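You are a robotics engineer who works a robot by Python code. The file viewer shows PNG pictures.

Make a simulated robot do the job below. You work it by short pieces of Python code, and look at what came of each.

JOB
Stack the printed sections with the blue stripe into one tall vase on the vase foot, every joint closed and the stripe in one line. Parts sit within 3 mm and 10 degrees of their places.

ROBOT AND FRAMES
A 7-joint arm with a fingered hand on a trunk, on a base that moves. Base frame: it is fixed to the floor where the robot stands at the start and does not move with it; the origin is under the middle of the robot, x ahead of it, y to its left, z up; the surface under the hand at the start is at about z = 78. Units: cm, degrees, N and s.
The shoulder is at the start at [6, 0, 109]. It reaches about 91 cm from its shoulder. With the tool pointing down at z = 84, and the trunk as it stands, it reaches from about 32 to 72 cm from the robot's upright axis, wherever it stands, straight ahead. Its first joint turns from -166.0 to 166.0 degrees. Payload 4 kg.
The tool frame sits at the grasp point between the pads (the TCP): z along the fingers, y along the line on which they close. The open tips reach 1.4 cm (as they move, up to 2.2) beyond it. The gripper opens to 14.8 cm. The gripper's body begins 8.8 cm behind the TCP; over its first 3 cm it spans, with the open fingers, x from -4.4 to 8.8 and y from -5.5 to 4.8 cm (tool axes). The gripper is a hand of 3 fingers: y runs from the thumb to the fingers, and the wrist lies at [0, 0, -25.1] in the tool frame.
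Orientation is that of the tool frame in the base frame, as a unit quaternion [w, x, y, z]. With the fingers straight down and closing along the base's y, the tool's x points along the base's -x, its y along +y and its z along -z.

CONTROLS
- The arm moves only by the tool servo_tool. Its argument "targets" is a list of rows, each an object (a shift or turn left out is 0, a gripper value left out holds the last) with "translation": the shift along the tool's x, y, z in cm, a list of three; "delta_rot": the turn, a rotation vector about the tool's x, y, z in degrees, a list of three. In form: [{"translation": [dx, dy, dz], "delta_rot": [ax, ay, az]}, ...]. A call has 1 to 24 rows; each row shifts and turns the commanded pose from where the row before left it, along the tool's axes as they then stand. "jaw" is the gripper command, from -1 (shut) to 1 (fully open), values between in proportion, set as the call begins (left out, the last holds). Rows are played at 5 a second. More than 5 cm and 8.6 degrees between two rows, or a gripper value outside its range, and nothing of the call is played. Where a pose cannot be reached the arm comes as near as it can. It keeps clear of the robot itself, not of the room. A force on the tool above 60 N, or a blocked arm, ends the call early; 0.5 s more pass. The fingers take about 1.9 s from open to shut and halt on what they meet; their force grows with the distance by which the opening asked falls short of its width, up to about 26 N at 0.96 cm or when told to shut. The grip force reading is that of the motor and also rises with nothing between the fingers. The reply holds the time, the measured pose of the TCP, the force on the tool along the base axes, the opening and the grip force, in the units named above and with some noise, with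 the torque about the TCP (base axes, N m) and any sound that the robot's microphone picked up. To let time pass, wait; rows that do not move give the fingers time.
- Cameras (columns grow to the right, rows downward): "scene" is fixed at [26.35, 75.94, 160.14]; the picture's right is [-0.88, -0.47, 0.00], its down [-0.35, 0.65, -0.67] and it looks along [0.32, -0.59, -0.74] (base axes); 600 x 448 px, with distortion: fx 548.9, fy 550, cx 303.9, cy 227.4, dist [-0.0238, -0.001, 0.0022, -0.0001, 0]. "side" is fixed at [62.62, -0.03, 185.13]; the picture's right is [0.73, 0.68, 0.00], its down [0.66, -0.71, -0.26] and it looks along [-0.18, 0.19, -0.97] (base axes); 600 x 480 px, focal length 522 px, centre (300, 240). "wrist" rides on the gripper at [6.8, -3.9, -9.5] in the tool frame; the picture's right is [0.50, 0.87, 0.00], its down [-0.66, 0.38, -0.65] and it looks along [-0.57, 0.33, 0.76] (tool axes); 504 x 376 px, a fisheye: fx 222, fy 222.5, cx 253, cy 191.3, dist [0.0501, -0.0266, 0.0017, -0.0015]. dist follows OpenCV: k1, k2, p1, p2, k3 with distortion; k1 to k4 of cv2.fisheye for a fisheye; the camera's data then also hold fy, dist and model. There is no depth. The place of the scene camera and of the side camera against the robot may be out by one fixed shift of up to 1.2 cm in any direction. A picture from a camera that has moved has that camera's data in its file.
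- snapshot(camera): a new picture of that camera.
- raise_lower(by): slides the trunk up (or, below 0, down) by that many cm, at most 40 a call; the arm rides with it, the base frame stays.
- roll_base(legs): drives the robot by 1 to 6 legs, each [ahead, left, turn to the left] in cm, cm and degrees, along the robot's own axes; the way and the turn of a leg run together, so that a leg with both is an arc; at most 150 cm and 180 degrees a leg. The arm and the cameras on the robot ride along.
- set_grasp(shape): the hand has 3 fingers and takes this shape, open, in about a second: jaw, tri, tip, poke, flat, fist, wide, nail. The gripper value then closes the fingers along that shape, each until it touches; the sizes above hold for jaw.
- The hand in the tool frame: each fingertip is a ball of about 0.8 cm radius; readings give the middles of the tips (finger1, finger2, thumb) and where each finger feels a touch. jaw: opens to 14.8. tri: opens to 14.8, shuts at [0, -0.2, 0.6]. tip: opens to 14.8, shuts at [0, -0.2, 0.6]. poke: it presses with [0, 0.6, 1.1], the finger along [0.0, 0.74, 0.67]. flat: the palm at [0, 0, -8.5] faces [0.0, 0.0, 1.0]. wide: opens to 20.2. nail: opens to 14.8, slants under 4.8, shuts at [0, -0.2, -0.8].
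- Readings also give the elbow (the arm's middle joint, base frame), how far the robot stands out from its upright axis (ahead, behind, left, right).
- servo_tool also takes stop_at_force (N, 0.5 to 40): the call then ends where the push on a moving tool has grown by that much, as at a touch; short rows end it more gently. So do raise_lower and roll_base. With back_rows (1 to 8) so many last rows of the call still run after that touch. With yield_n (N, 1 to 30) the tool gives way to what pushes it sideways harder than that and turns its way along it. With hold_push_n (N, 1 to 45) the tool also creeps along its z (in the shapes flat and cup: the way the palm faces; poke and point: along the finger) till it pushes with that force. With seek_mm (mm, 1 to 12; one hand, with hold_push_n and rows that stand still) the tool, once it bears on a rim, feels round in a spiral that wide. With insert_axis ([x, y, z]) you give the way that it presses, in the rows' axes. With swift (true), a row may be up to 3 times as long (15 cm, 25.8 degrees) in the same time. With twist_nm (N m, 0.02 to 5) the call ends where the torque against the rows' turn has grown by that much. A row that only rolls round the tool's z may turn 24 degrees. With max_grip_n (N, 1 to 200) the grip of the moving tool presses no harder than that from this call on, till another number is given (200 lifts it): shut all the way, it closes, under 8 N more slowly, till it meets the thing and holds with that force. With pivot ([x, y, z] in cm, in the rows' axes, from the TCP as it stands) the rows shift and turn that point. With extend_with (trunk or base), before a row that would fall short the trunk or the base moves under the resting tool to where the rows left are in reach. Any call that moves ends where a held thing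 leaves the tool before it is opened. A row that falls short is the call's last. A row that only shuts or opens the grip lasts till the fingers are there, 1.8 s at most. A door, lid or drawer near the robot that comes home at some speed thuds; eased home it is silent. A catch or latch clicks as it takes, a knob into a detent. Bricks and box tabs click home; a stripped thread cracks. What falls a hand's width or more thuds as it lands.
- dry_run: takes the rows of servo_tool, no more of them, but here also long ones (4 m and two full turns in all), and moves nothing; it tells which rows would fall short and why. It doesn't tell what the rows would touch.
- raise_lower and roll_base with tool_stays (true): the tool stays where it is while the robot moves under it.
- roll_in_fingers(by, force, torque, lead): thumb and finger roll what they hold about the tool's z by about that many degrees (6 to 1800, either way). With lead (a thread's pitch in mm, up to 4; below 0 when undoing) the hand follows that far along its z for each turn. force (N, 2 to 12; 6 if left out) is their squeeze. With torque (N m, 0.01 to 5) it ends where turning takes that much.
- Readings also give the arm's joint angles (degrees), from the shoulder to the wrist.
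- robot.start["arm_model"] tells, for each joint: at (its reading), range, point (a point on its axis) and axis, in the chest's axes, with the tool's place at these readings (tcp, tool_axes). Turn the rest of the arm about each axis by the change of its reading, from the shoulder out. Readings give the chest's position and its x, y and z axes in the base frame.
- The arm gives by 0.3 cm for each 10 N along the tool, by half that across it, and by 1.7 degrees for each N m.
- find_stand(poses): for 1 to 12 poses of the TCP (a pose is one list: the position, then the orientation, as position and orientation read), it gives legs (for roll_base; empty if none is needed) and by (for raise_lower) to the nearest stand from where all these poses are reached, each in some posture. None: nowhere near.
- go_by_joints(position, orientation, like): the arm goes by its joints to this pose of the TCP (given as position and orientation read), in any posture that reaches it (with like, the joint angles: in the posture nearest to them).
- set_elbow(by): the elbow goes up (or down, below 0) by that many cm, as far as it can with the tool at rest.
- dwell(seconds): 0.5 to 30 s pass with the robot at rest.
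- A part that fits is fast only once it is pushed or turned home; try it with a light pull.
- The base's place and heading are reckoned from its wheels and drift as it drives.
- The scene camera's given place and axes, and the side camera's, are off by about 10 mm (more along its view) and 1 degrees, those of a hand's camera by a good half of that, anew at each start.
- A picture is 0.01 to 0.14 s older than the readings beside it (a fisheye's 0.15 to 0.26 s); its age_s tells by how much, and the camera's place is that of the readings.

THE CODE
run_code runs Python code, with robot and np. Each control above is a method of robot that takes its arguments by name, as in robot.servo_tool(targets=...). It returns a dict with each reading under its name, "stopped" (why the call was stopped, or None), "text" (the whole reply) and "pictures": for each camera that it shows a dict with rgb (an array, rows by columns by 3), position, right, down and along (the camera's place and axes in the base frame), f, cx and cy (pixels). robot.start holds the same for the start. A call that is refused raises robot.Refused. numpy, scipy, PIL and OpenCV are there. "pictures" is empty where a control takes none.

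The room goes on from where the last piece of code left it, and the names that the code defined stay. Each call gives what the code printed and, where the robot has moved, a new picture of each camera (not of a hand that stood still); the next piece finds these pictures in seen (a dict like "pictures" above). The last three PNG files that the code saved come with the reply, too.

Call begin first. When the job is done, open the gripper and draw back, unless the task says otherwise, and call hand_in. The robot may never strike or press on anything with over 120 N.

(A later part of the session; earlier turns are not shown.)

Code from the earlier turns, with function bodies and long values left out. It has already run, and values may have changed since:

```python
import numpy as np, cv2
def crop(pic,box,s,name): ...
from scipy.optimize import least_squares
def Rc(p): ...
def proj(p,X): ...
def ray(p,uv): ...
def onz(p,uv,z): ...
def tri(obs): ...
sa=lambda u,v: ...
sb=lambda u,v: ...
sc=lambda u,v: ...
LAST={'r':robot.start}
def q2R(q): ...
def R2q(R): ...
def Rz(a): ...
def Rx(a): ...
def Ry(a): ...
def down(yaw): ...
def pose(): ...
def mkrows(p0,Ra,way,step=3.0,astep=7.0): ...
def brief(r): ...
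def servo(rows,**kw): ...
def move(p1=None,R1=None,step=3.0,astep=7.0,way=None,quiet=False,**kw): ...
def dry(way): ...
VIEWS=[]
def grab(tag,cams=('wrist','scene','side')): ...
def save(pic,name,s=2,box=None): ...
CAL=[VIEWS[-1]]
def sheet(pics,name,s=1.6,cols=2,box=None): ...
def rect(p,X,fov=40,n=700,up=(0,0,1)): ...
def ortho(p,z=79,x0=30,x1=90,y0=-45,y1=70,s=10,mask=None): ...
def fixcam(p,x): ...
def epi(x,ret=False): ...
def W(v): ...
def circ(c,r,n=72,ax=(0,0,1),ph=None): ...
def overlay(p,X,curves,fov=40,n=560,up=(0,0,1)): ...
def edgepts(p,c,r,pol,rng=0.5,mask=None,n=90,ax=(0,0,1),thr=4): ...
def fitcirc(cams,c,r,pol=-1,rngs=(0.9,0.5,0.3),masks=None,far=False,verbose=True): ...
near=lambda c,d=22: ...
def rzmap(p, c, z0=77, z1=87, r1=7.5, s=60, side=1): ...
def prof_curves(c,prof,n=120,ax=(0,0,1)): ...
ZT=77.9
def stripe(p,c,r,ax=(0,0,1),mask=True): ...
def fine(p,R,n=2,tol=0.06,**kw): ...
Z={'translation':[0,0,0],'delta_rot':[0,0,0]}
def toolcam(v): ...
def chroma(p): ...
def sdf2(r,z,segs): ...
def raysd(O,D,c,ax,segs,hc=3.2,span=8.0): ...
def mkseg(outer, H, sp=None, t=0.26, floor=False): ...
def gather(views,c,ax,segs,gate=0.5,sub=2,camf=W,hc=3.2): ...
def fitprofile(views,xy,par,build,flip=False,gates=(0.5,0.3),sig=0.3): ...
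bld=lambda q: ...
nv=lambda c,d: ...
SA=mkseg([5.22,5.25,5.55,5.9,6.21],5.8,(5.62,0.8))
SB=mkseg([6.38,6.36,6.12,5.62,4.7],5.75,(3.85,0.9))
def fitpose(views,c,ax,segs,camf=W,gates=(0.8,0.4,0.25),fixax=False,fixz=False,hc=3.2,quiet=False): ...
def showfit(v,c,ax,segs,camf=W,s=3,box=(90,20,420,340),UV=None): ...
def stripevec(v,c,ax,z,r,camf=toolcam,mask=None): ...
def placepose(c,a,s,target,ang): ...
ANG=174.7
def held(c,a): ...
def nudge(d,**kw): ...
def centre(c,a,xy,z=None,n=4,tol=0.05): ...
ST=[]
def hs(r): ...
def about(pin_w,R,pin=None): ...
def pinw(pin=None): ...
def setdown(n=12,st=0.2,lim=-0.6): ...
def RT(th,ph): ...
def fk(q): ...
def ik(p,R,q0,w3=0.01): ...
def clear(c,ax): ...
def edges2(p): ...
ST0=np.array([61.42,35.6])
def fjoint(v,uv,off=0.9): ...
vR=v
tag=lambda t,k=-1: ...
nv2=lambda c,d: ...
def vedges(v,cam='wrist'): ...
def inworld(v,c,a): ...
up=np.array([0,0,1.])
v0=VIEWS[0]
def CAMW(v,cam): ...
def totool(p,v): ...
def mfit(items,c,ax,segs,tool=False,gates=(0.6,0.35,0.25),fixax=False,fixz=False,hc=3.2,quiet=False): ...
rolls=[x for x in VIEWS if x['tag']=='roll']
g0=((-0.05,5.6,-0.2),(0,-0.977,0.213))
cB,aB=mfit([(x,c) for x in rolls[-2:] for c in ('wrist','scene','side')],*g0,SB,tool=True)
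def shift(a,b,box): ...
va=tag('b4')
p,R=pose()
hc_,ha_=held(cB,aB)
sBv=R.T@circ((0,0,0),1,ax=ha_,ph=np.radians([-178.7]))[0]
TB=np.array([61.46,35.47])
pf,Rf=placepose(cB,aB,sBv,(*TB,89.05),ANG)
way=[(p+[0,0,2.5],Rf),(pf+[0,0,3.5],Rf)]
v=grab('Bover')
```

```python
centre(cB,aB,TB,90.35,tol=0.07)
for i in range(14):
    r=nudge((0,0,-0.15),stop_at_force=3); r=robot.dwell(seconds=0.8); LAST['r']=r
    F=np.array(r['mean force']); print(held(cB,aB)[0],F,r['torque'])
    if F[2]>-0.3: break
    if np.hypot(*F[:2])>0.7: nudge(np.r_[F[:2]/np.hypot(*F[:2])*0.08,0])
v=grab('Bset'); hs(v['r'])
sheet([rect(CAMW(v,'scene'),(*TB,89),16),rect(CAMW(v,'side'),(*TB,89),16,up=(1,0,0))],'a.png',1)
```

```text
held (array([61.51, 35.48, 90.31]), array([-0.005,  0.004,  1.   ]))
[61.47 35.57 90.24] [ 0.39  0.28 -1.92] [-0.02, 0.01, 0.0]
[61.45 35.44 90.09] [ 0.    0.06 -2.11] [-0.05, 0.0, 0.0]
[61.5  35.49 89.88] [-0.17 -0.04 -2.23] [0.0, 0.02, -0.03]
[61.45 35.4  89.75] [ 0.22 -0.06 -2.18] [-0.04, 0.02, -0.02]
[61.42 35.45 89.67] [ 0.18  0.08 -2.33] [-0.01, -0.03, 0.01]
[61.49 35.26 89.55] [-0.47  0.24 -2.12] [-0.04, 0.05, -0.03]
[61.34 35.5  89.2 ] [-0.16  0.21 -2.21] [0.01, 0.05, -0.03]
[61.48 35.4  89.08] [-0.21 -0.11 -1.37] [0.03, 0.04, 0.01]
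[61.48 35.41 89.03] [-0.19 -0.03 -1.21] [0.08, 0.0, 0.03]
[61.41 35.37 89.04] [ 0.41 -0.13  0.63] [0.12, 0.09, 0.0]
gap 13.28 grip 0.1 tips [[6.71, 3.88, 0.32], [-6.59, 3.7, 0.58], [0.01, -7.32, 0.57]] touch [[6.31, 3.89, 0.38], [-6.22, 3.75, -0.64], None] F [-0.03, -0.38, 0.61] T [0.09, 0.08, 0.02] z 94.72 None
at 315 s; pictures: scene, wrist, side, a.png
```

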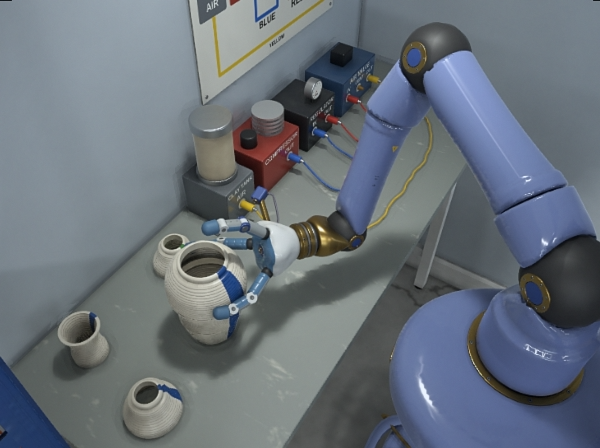

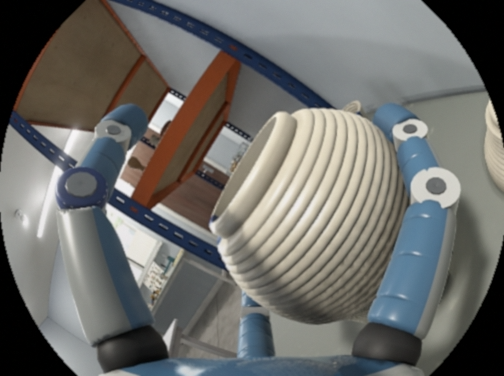

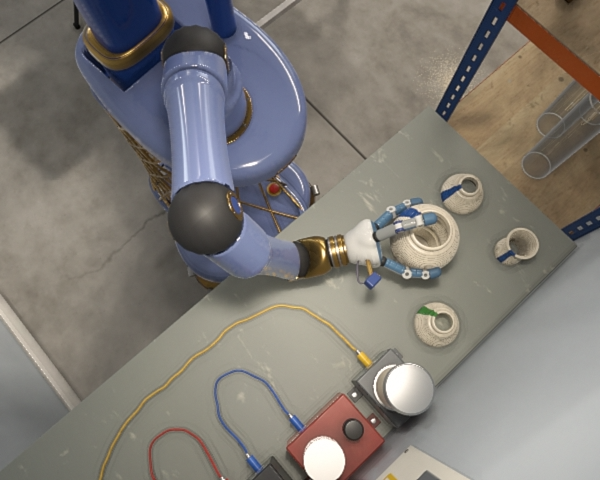

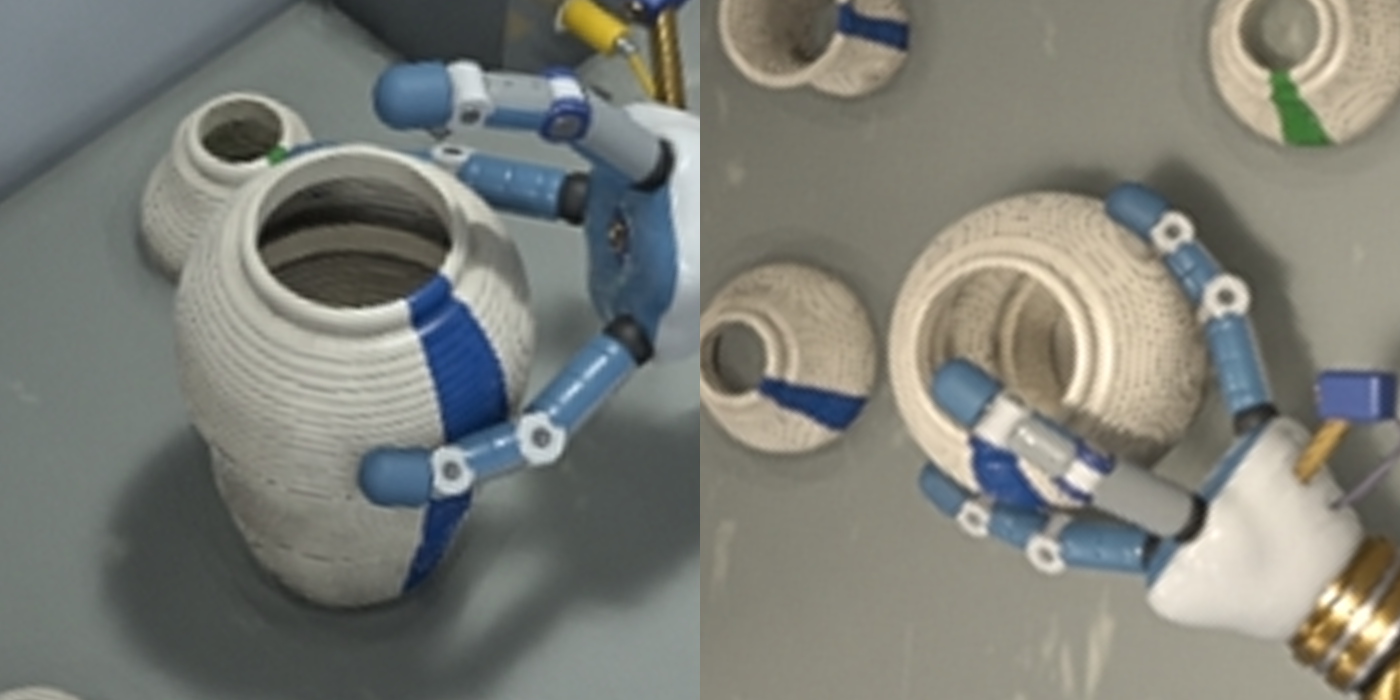

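```python
for j in (0.325,0.36,0.395,0.43,0.465,0.5,0.535,0.58,0.65):
    r=servo([Z]*3,jaw=j); F=np.array(r['mean force']); print(j,F,r.get('touch'))
    if F[2]>3.5 and r.get('touch'): nudge((0,0,0.1))
r=servo([Z]*2,jaw=0.85)
p,R=pose(); b=-R[:,2].copy(); b[2]=0; b/=np.linalg.norm(b)
r=move(p+b*9+[0,0,3],R,step=1,stop_at_force=3)
v=grab('Bdone'); print(v['r']['joint angles'])
sheet([rect(CAMW(v,'scene'),(*TB,87),16),rect(W(v),(*TB,87),70)],'a.png',1)
```

```text
0.325 [ 0.35 -0.34  1.07] [[6.33, 4.02, 0.41], [-6.35, 3.96, -0.54], None]
0.36 [-0.61 -0.97  1.21] [[6.33, 3.95, 0.37], [-6.14, 4.0, -0.59], None]
0.395 [-1.07 -0.84  1.94] [[6.35, 3.94, 0.44], [-6.27, 3.99, -0.74], None]
0.43 [-0.38 -1.31  3.29] [[6.24, 3.96, -1.28], [-6.29, 4.04, -0.77], None]
0.465 [-1.09 -1.31  3.92] [[6.19, 4.1, -1.33], [-6.28, 3.97, -0.58], None]
0.5 [-0.55 -0.82  4.08] [[6.27, 4.12, -1.36], [-6.34, 4.25, -0.69], None]
0.535 [-0.02 -0.11 -0.44] None
0.58 [0.05 0.03 0.18] None
0.65 [-0.16 -0.01 -0.2 ] None
t 336.0 pos [55.44, 27.72, 97.87] z_tool [0.579 0.797 0.174] yaw -46.1 F [-0.9, 0.4, 0.8] T [0.0, 0.0, -0.01] gap 18.65 grip 0.0 stop None
[49.1, 55.6, 16.2, 127.1, 86.1, 86.7, -2.4]
at 337 s; pictures: scene, wrist, side, a.png
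```

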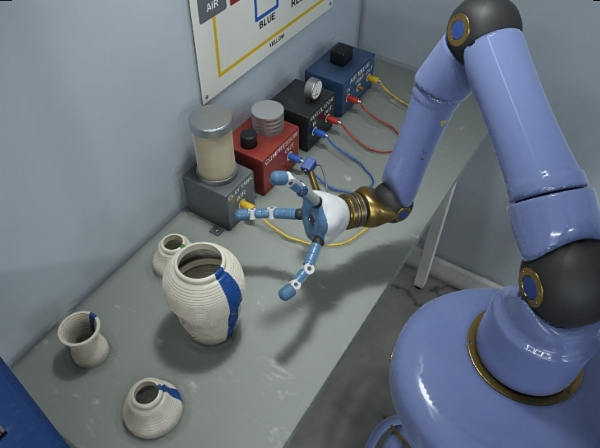

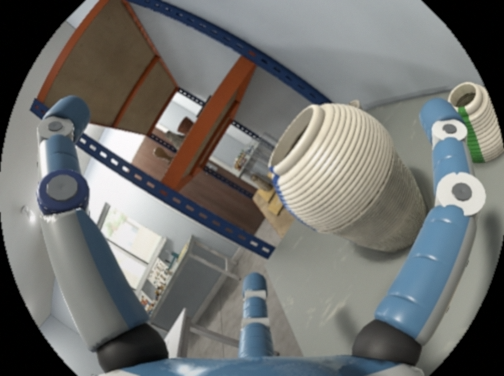

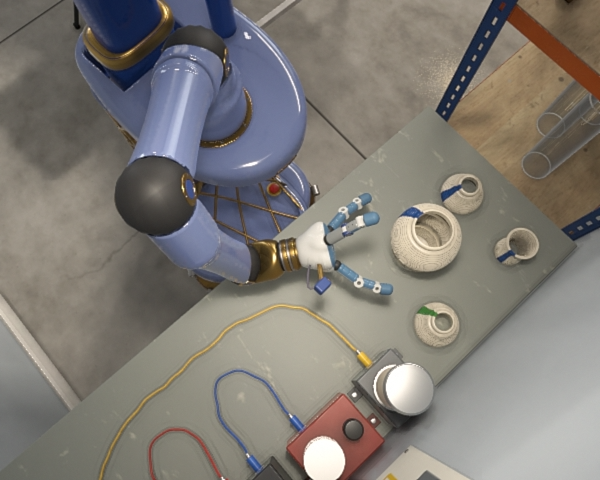

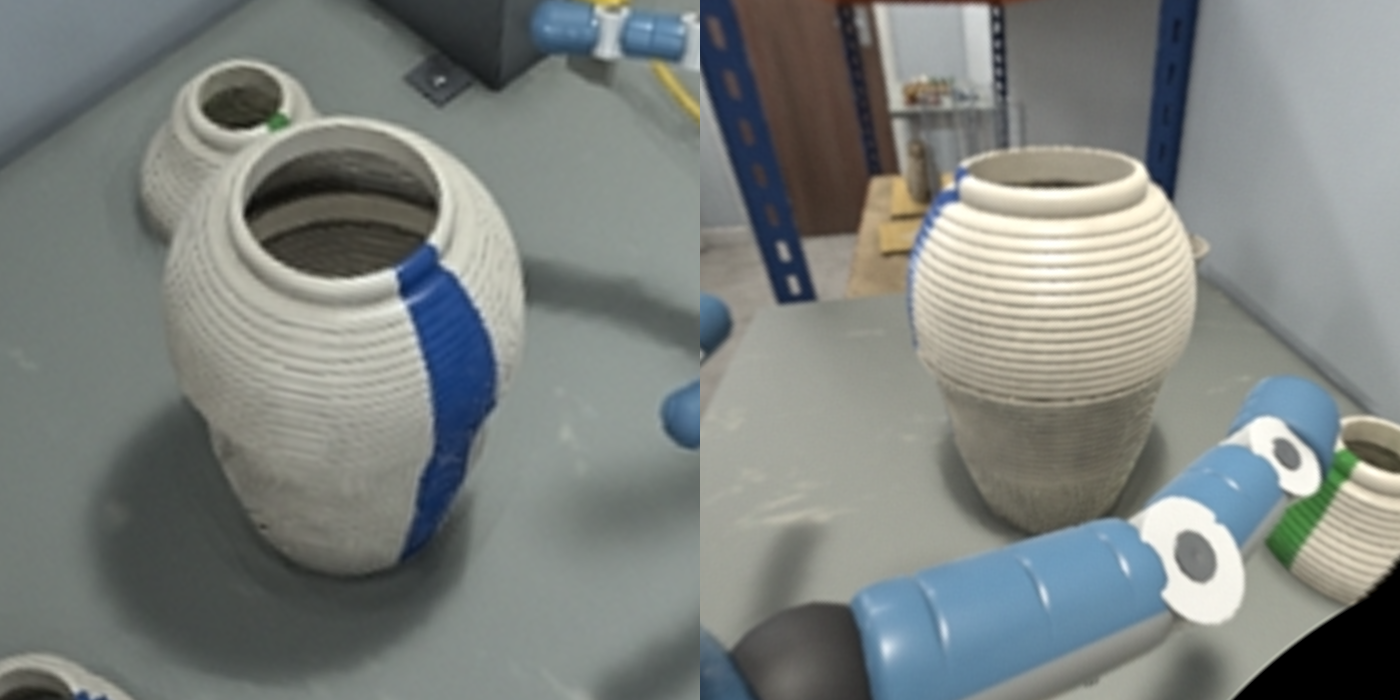

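```python
S3=[v]
r=move(way=[((53,24,100),RT(54,-70)),((52,24,103),RT(54,-35)),((52,26,105),RT(60,0))],step=2,astep=6)
r=robot.set_grasp(shape='jaw'); LAST['r']=r
r=robot.set_elbow(by=25); LAST['r']=r; print(r['joint angles'])
for pp,y in [((61,35.5,104),-170),((61,35.5,104),-90),((61,35.5,104),-10)]:
    r=move(pp,down(y),astep=8); S3.append(grab('s3'))
r=robot.set_elbow(by=25); LAST['r']=r; print(r['joint angles'])
for vv in S3: mfit([(vv,'wrist')],(*TB,89.0),up,SB,fixax=True,gates=(0.4,0.25))
cS,aS=mfit([(vv,'wrist') for vv in S3],(*TB,89.0),up,SB,gates=(0.4,0.25))
print([stripe(W(vv),cS+aS*6.55,3.6) for vv in S3[1:]],[stripe(W(vv),cS+aS*4.3,5.62) for vv in S3[1:]])
sheet([showfit(vv,cS,aS,SB,s=3,box=(150,20,370,240)) for vv in S3[1:]],'a.png',0.9,3)
```

```text
t 340.5 pos [52.16, 26.0, 104.96] z_tool [-0.005 -0.005 -1.   ] yaw 149.9 F [-0.3, -0.6, 0.1] T [0.03, 0.03, 0.0] gap 18.65 grip 0.1 stop None
[14.2, 7.7, 16.2, 110.3, -2.6, 62.5, 122.7]
t 343.7 pos [60.86, 35.43, 104.0] z_tool [ 0.006  0.001 -1.   ] yaw -169.9 F [0.9, 0.0, -0.3] T [-0.02, -0.01, 0.01] gap 14.73 grip 0.1 stop None
t 346.9 pos [61.08, 35.59, 104.03] z_tool [-0.003 -0.003 -1.   ] yaw -89.5 F [-0.2, 0.5, 0.3] T [-0.02, 0.02, 0.01] gap 14.73 grip 0.0 stop None
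t 349.8 pos [61.17, 35.51, 104.0] z_tool [ 0.004 -0.004 -1.   ] yaw -10.1 F [-0.5, 0.3, 0.6] T [0.0, -0.01, -0.04] gap 14.73 grip 0.0 stop None
[5.1, 25.3, 23.4, 89.2, -10.7, 67.6, -59.9]
c [61.32 35.3  89.14] ax [0. 0. 1.] n [172] med 0.033
c [61.64 35.66 88.93] ax [0. 0. 1.] n [352] med 0.021
c [61.75 35.48 88.93] ax [0. 0. 1.] n [283] med 0.025
c [61.62 35.65 88.97] ax [0. 0. 1.] n [283] med 0.025
c [61.62 35.68 88.98] ax [-0.011 -0.043  0.999] n [178 357 246 283] med 0.039
[(np.float64(171.5), np.float64(25.5)), (np.float64(172.0), np.float64(24.5)), (np.float64(170.8), np.float64(28.0))] [None, (np.float64(172.8), np.float64(26.0)), (np.float64(173.8), np.float64(27.0))]
at 352 s; pictures: scene, wrist, side, a.png
```

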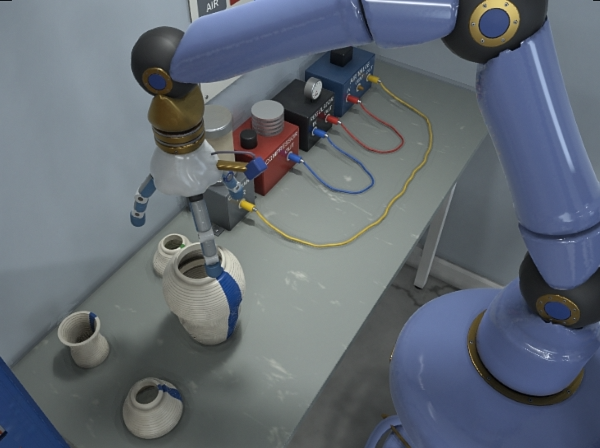

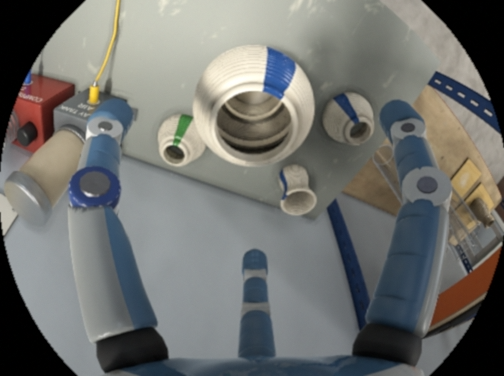

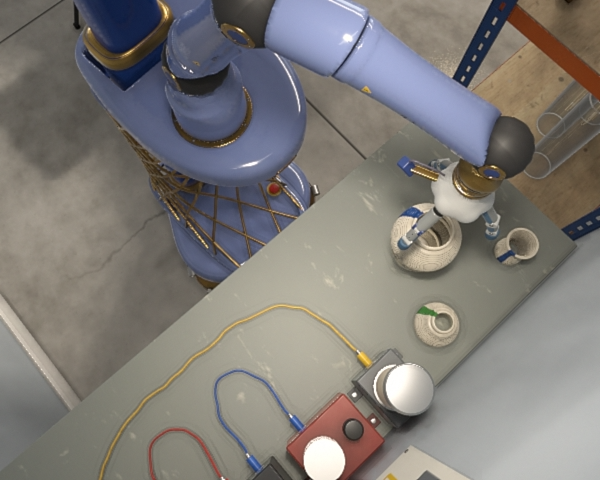

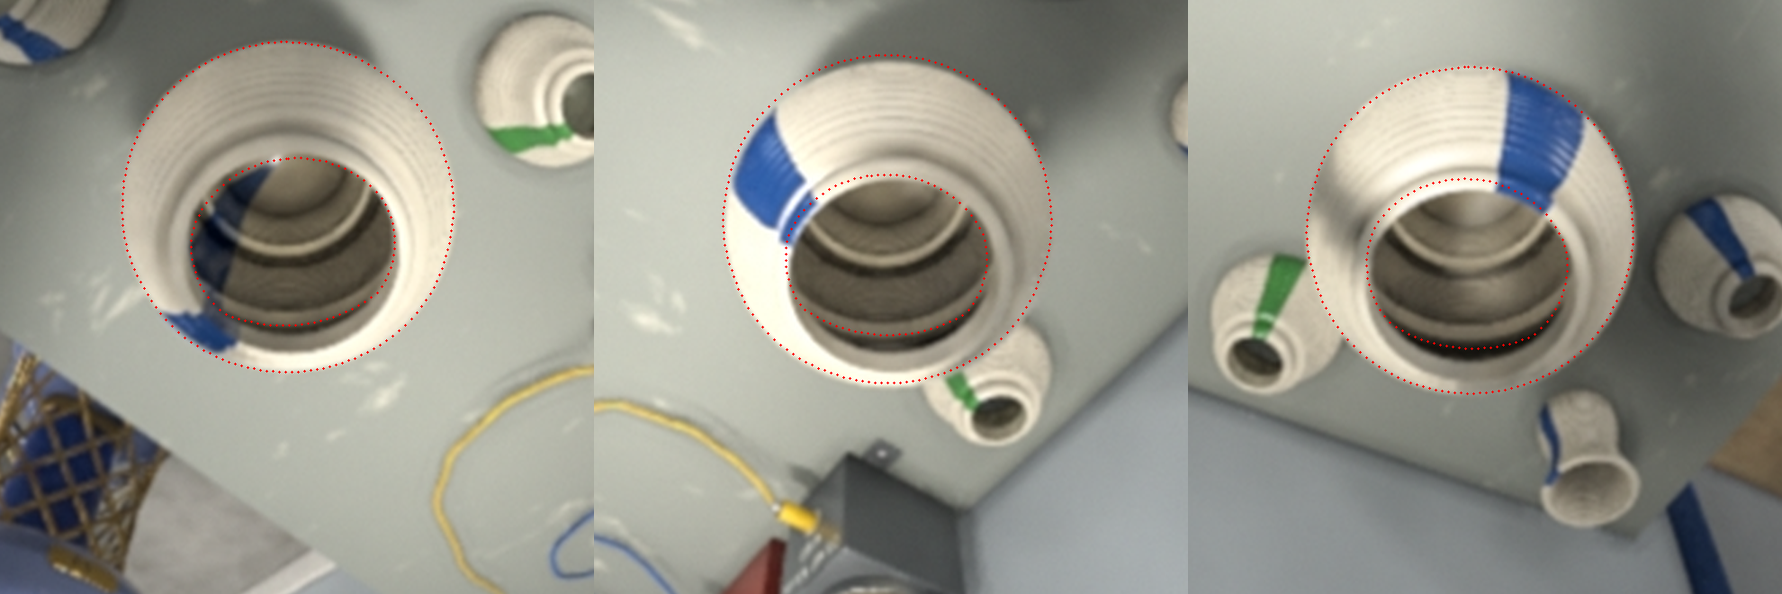

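```python
CV=[]
r=move((60,53,104),down(-30))
for pp,y in [((61,53,92),-30),((61,53,92),-110),((61,53,88),-30)]:
    r=move(pp,down(y),astep=8,step=2); CV.append(grab('cone'))
print(LAST['r']['joint angles'],LAST['r']['elbow'])
SC=mkseg([4.65,4.35,3.8,3.25,2.9],5.5,(2.25,0.85))
cC,aC=mfit([(v,'wrist') for v in CV]+[(CV[0],'scene'),(v0,'scene'),(v0,'side')],(61,52.9,ZT),up,SC,fixax=True,fixz=True)
sheet([showfit(vv,cC,aC,SC,s=4,box=(170,30,340,200)) for vv in CV]+[showfit(v0,cC,aC,SC,lambda v:CAMW(v,'scene'),s=8,box=(110,363,195,448))],'a.png',1,2)
```

```text
t 353.2 pos [59.92, 53.15, 104.02] z_tool [-0.002  0.001 -1.   ] yaw -29.8 F [0.0, -0.3, 0.0] T [-0.02, 0.0, 0.02] gap 14.73 grip 0.1 stop None
t 355.1 pos [61.01, 52.77, 91.93] z_tool [-0.003  0.003 -1.   ] yaw -30.3 F [-0.6, -0.7, 1.6] T [0.0, -0.02, 0.03] gap 14.73 grip 0.0 stop None
t 357.9 pos [61.04, 53.02, 92.06] z_tool [-0.004 -0.001 -1.   ] yaw -109.8 F [0.1, 0.2, -0.4] T [-0.03, 0.01, 0.01] gap 14.73 grip 0.2 stop None
t 360.7 pos [61.12, 52.96, 88.04] z_tool [ 0.001 -0.004 -1.   ] yaw -30.2 F [-0.4, 0.0, 0.9] T [0.02, 0.01, 0.01] gap 14.73 grip 0.0 stop None
[-19.2, 46.8, 17.7, 82.1, -16.3, 53.7, -18.6] [39.3, 35.54, 129.67]
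c [60.99 52.82 77.9 ] ax [0. 0. 1.] n [236 229 252 117 129 129] med 0.083
at 361 s; pictures: scene, wrist, side, a.png
```

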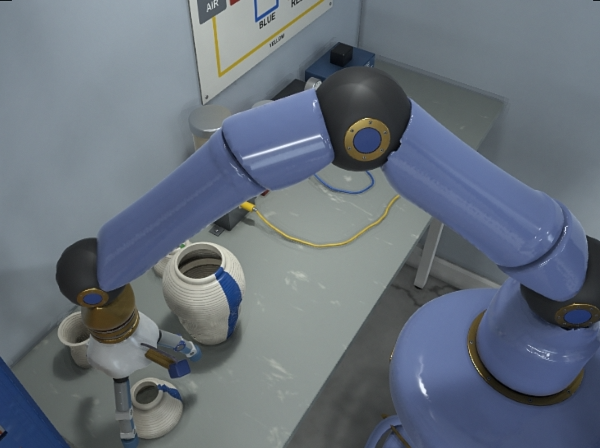

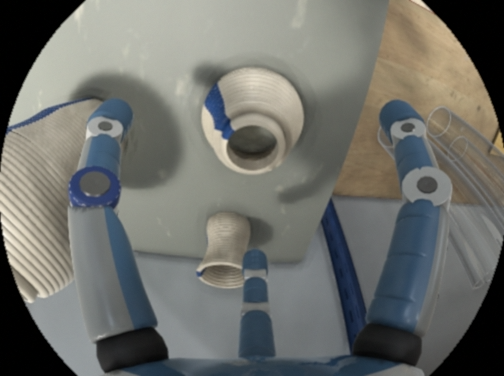

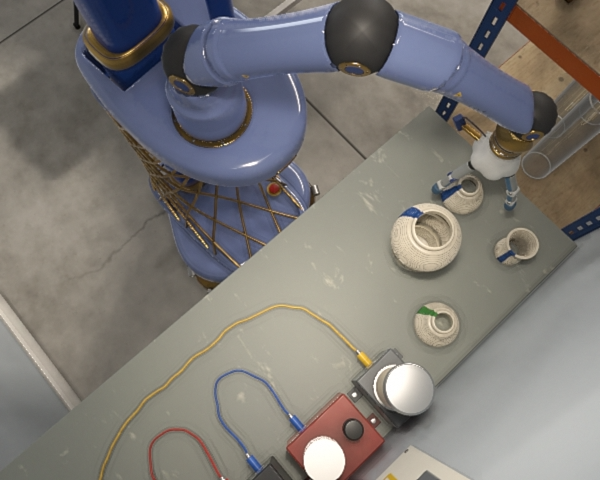

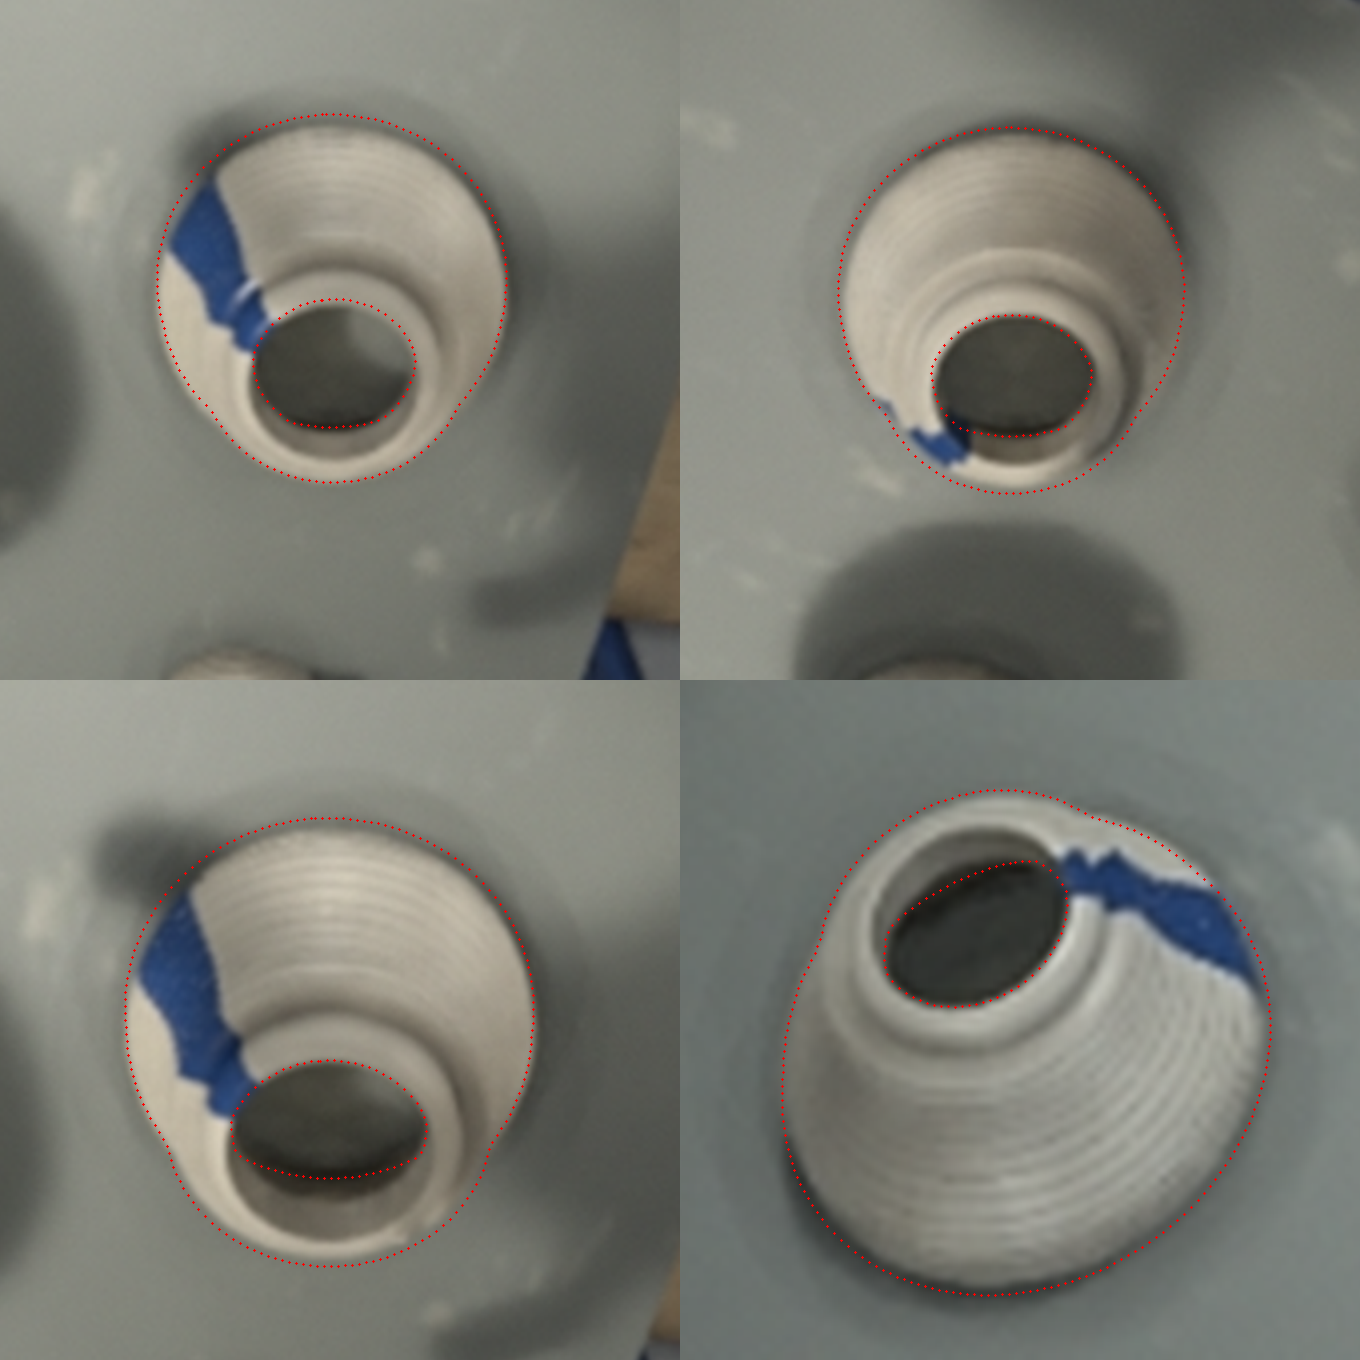

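```python
xC=fitprofile(CV+[CAL[5],CAL[17],S3[1],S3[3]],(61.0,52.82),[4.52,4.28,3.75,3.2,2.82,5.5,2.2,0.85],bld,gates=(0.3,0.2),sig=0.08)
SC=bld(xC[2:]); cC=np.r_[xC[:2],ZT]
sts=[stripe(W(vv),cC+up*z,rr) for vv in CV for z,rr in ((6.25,1.95),(2.75,3.75))]; print(sts)
r=servo([Z]*3,jaw=0.6); print(r['fingertips'])
r=move((*cC[:2],80.1),down(-30),step=1,stop_at_force=3)
v=grab('cone2'); pp,RR=pose(); c_,a_=mfit([(v,'wrist')],RR.T@(cC-pp),RR.T@up,SC,tool=True,fixax=True,gates=(0.4,0.25))
sheet([showfit(v,c_,a_,SC,toolcam)],'a.png',0.8,1)
```

```text
[61.07 52.84  4.42  4.4   3.77  3.22  2.81  5.34  2.21  0.87] 460 med 0.041
[(np.float64(-125.0), np.float64(22.5)), (np.float64(-126.8), np.float64(26.0)), (np.float64(-129.0), np.float64(23.5)), (np.float64(-112.8), np.float64(22.0)), (np.float64(-129.2), np.float64(24.0)), (np.float64(-128.2), np.float64(25.0))]
[[5.74, 3.26, 0.61], [-5.85, 3.32, 0.58], [-0.01, -6.75, 0.61]]
t 366.5 pos [60.91, 52.85, 79.88] z_tool [ 0.003  0.003 -1.   ] yaw -29.7 F [0.5, 0.6, 0.8] T [-0.01, 0.02, 0.0] gap 11.61 grip 0.1 stop None
c [-0.3   0.03  2.07] ax [-0.001  0.002 -1.   ] n [410] med 0.028
at 367 s; pictures: scene, wrist, side, a.png
```

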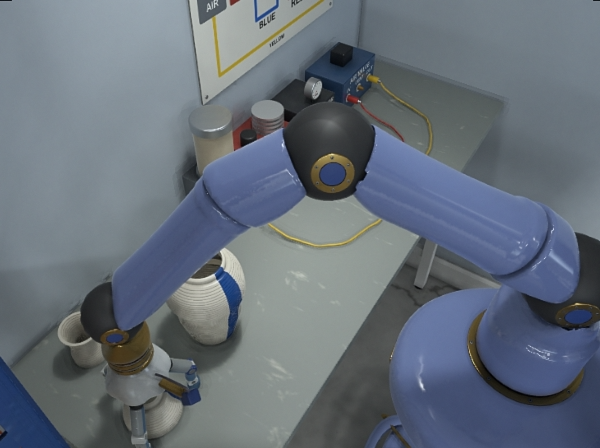

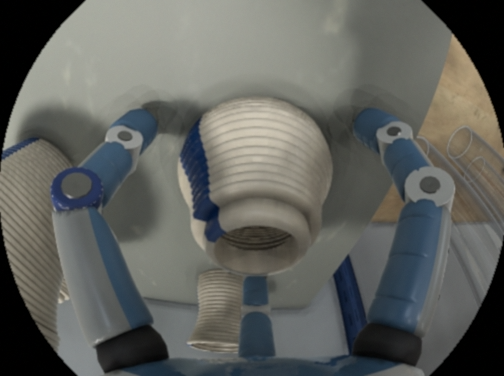

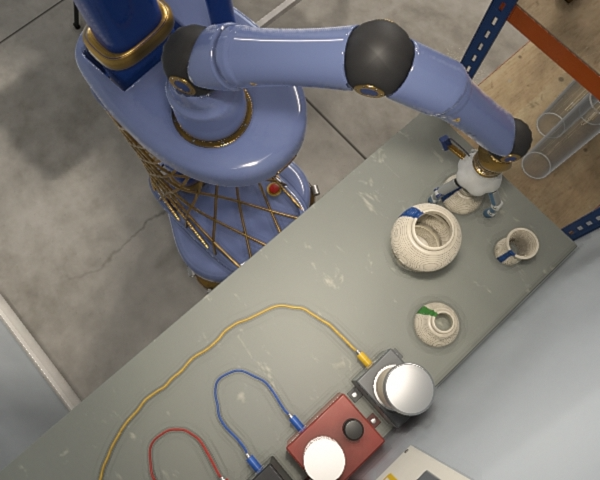

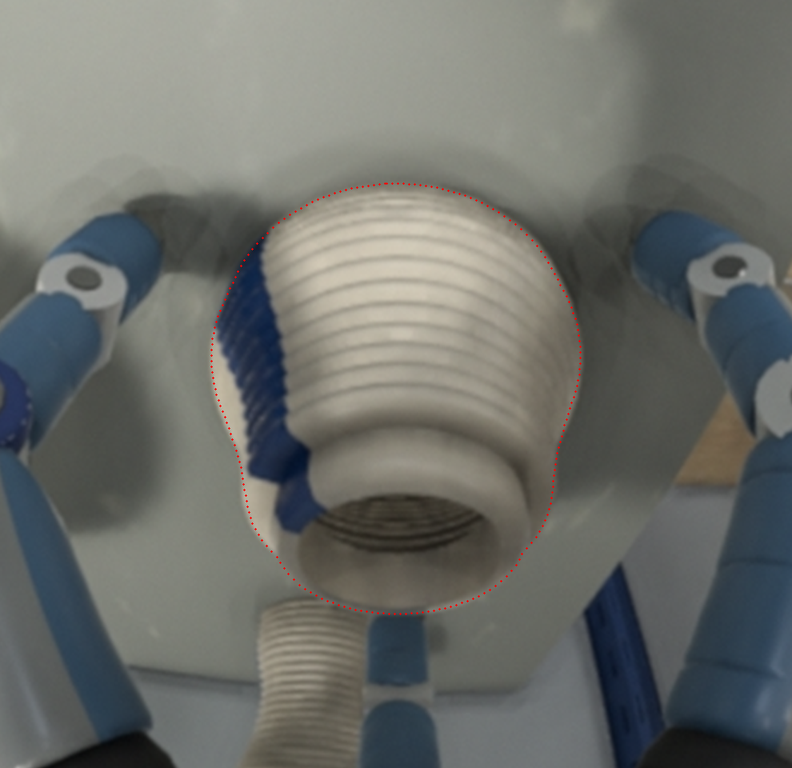

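```python
p,R=pose(); nudge(R@[-0.22,0,0.2])
r=servo([Z]*8,jaw=-1,max_grip_n=7); hs(r)
v=grab('cgrip'); c_,a_=mfit([(v,'wrist')],c_,a_,SC,tool=True,gates=(0.4,0.25))
r=nudge((0,0,3),step=0.5)
v=grab('clift'); hs(v['r']); cC1,aC1=mfit([(v,'wrist')],c_,a_,SC,tool=True,gates=(0.6,0.4,0.25))
sheet([showfit(v,cC1,aC1,SC,toolcam)],'a.png',0.8,1)
```

```text
gap 8.41 grip 7.1 tips [[4.39, 2.48, 0.6], [-4.09, 2.37, 0.59], [-0.01, -5.13, 0.6]] touch [[3.98, 2.2, 0.6], [-3.6, 2.15, 0.61], [-0.01, -4.61, 0.65]] F [0.13, 0.17, 0.0] T [-0.02, 0.0, 0.02] z 79.75 None
c [-0.01 -0.1   1.85] ax [ 0.067 -0.047 -0.997] n [398] med 0.017
gap 8.42 grip 6.4 tips [[4.39, 2.48, 0.6], [-4.04, 2.21, 0.6], [-0.03, -5.13, 0.65]] touch [[3.92, 2.1, 0.54], [-3.64, 2.0, 0.62], [0.0, -4.58, 0.58]] F [0.09, -0.27, -1.02] T [-0.05, 0.0, -0.04] z 82.71 None
c [ 0.09 -0.22  1.85] ax [ 0.052 -0.047 -0.998] n [382] med 0.024
at 374 s; pictures: scene, wrist, side, a.png
```

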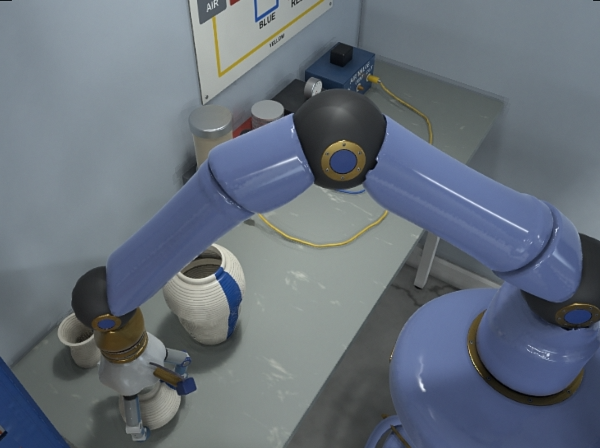

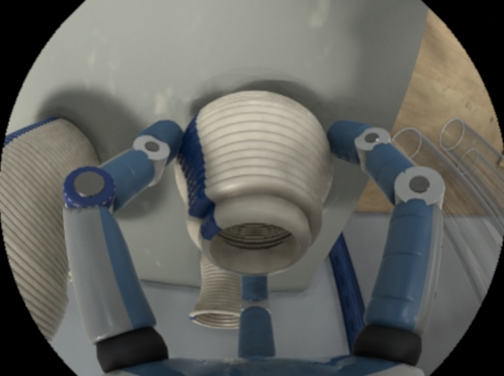

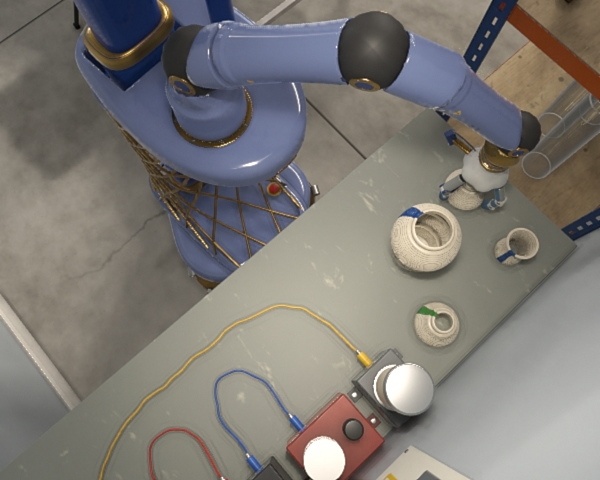

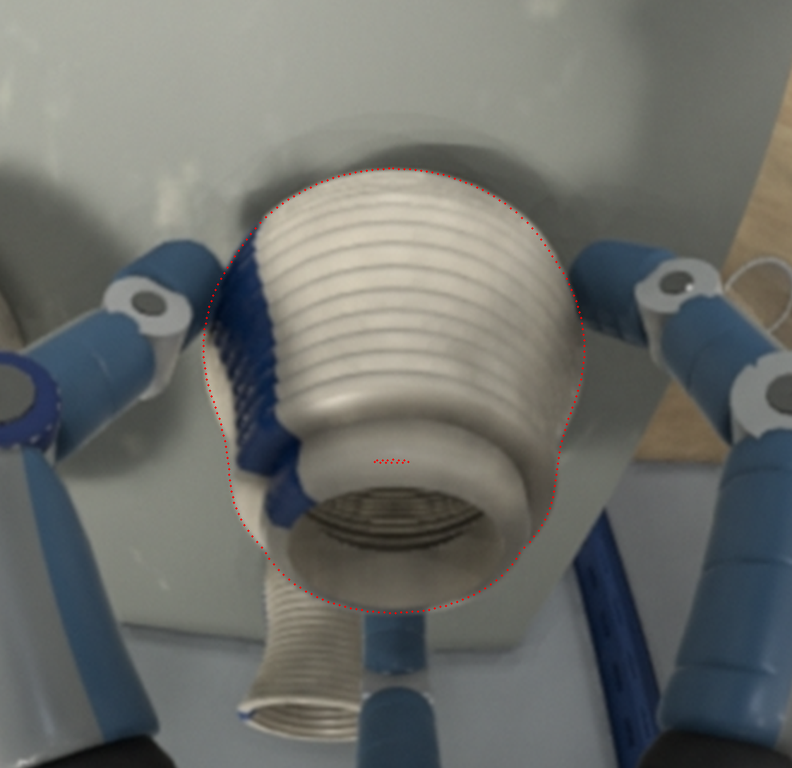

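```python
cC1,aC1=mfit([(v,'wrist')],(0.15,-0.2,1.85),(0,0,-1),SC,tool=True,fixax=True,gates=(0.4,0.25))
svs=[stripevec(v,cC1,aC1,z,rr) for z,rr in ((6.15,1.95),(5.3,2.6),(2.7,3.77),(4,3.22))]; print(svs)
sC=np.mean([s[0] for s in svs if s],0); p,R=pose(); s_=R@sC; print(np.degrees(np.arctan2(s_[1],s_[0])))
TC=np.array([61.58,35.58]); ZC=88.97+5.75
pf,Rf=placepose(cC1,aC1,sC,(*TC,ZC),174.2)
r=move(way=[(p+[0,0,17.5],R),(np.r_[60,45,100.5],Rf),(np.r_[pf[:2],100.2],Rf)],step=2,astep=6)
r=robot.set_elbow(by=25); LAST['r']=r
v=grab('Cover'); hs(v['r']); print(held(cC1,aC1),v['r']['joint angles'])
sheet([rect(CAMW(v,'scene'),(*TB,94),16),rect(W(v),(*TB,97),80)],'a.png',1)
```

```text
c [ 0.12 -0.27  1.9 ] ax [ 0.  0. -1.] n [382] med 0.026
[(array([ 0.1010563 , -0.99488071,  0.        ]), np.float64(26.0)), (array([ 0.12533323, -0.9921147 ,  0.        ]), np.float64(26.0)), (array([ 0.15643447, -0.98768834,  0.        ]), np.float64(23.5)), (array([ 0.22495105, -0.97437006,  0.        ]), np.float64(17.5))]
-128.4055372970532
t 379.1 pos [61.67, 35.23, 100.17] z_tool [-0.001  0.001 -1.   ] yaw -87.4 F [-0.2, 0.6, -1.0] T [-0.01, 0.04, 0.0] gap 8.41 grip 7.4 stop None
gap 8.42 grip 6.4 tips [[4.34, 2.46, 0.6], [-4.12, 2.21, 0.56], [-0.09, -5.18, 0.62]] touch [[4.05, 2.1, 0.6], [-3.62, 1.94, 0.73], [0.04, -4.56, 0.62]] F [-0.09, 0.07, -1.3] T [-0.02, -0.02, 0.02] z 100.17 None
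(array([61.4 , 35.33, 98.27]), array([0., 0., 1.])) [-7.7, 27.0, 5.4, 91.4, -2.8, 61.8, 10.9]
at 380 s; pictures: scene, wrist, side, a.png
```

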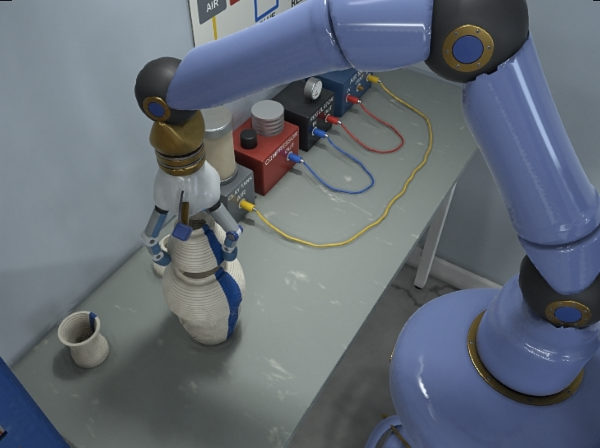

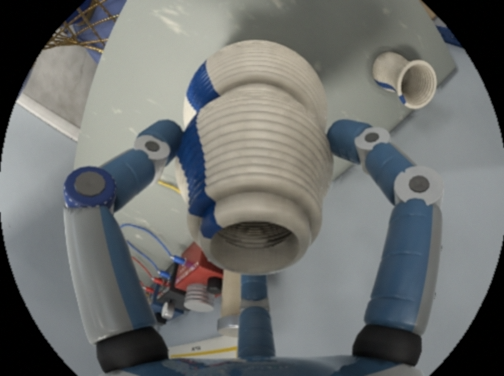

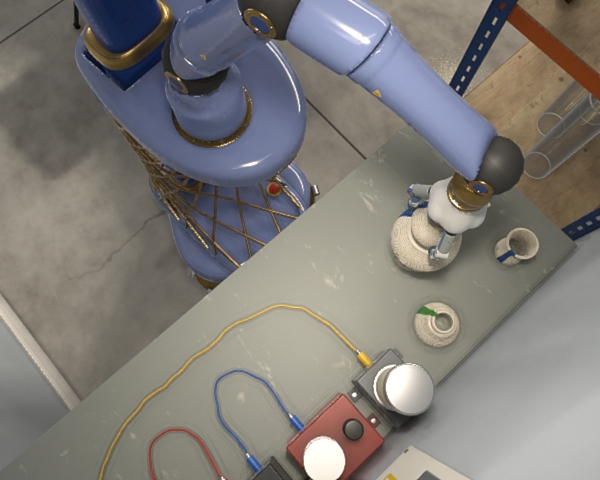

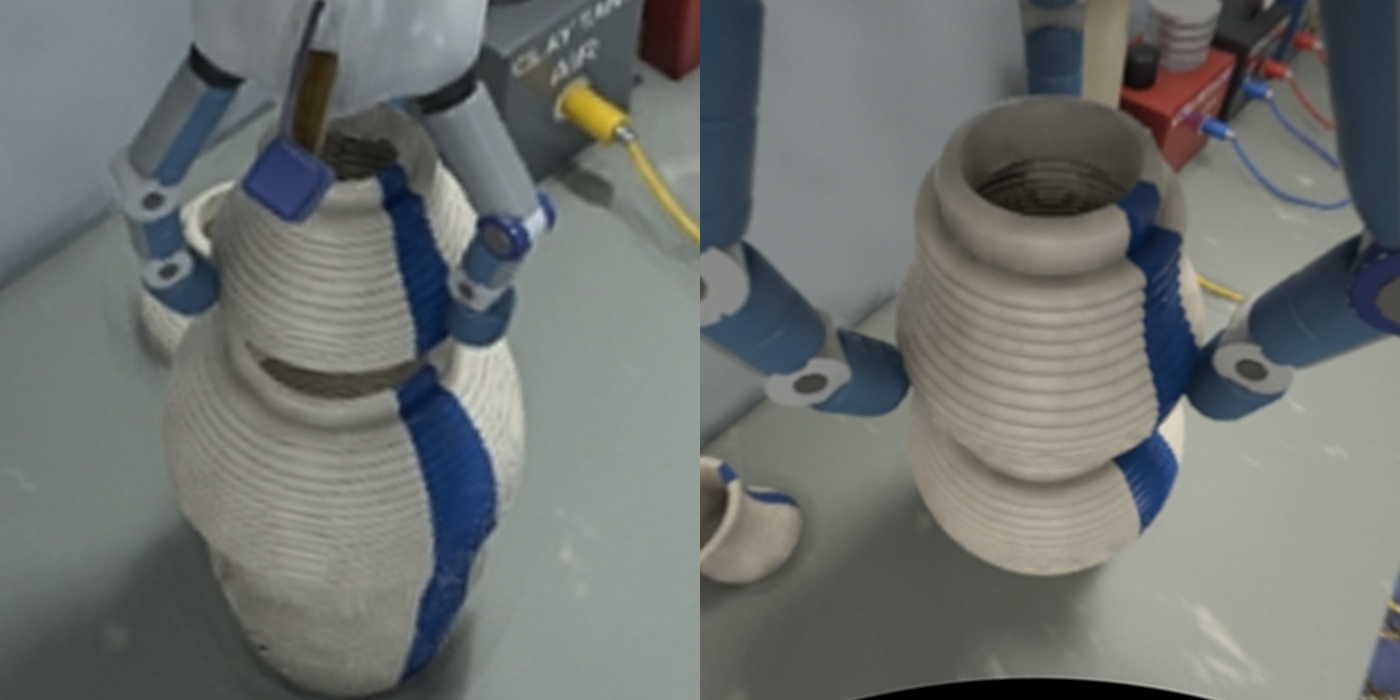

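```python
sC=np.array([0.115,-0.993,0]); pf,Rf=placepose(cC1,aC1,sC,(*TC,96.3),174.2)
r=move(pf,Rf,step=0.6,stop_at_force=2.5)
centre(cC1,aC1,TC,96.0,tol=0.07)
def lower(c,a,n=14,lim=0.3):
    for i in range(n):
        r=nudge((0,0,-0.15),stop_at_force=3); r=robot.dwell(seconds=0.8); LAST['r']=r
        F=np.array(r['mean force']); print(held(c,a)[0],F,r['torque'])
        if F[2]>lim or r['stopped']: break
        if np.hypot(*F[:2])>0.7: nudge(np.r_[F[:2]/np.hypot(*F[:2])*0.08,0])
lower(cC1,aC1)
v=grab('Cset'); hs(v['r'])
sheet([rect(CAMW(v,'scene'),(*TB,94),16),rect(W(v),(*TB,96),80)],'a.png',1)
```

```text
t 381.4 pos [61.98, 35.43, 98.06] z_tool [-0.003  0.003 -1.   ] yaw -88.9 F [-0.3, 0.4, -2.1] T [0.0, -0.05, -0.02] gap 8.42 grip 7.4 stop None
held (array([61.6 , 35.61, 96.03]), array([ 0.006, -0.003,  1.   ]))
[61.62 35.6  95.9 ] [ 0.04  0.1  -1.12] [-0.04, 0.01, 0.03]
[61.5  35.68 95.59] [ 0.    0.18 -1.26] [-0.02, -0.01, -0.02]
[61.63 35.49 95.57] [ 0.13  0.17 -1.03] [0.0, -0.04, 0.0]
[61.6  35.78 95.54] [ 0.01  0.04 -1.21] [0.01, -0.01, -0.03]
[61.55 35.76 95.31] [ 0.21 -0.11 -1.03] [0.0, -0.01, 0.01]
[61.61 35.72 94.99] [ 0.21 -0.46 -1.13] [0.0, -0.02, 0.01]
[61.55 35.62 95.01] [ 0.02 -0.73 -1.04] [-0.03, -0.01, 0.0]
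[61.61 35.62 94.76] [-0.1   0.18 -1.29] [-0.01, -0.01, -0.04]
[61.7  35.66 94.83] [ 0.03 -0.23 -1.49] [-0.03, 0.02, 0.01]
[61.67 35.6  94.67] [ 0.08 -0.23 -0.55] [0.01, 0.01, 0.01]
[61.67 35.6  94.62] [-0.19 -0.11  1.92] [-0.03, 0.03, 0.0]
gap 8.37 grip 7.0 tips [[4.47, 2.41, 0.53], [-4.0, 2.24, 0.43], [-0.03, -5.15, 0.6]] touch [[4.01, 2.07, 0.58], [-3.44, 1.86, 0.6], [-0.05, -4.62, 0.59]] F [0.0, -0.36, 2.03] T [-0.02, 0.04, -0.04] z 96.52 None
at 400 s; pictures: scene, wrist, side, a.png
```

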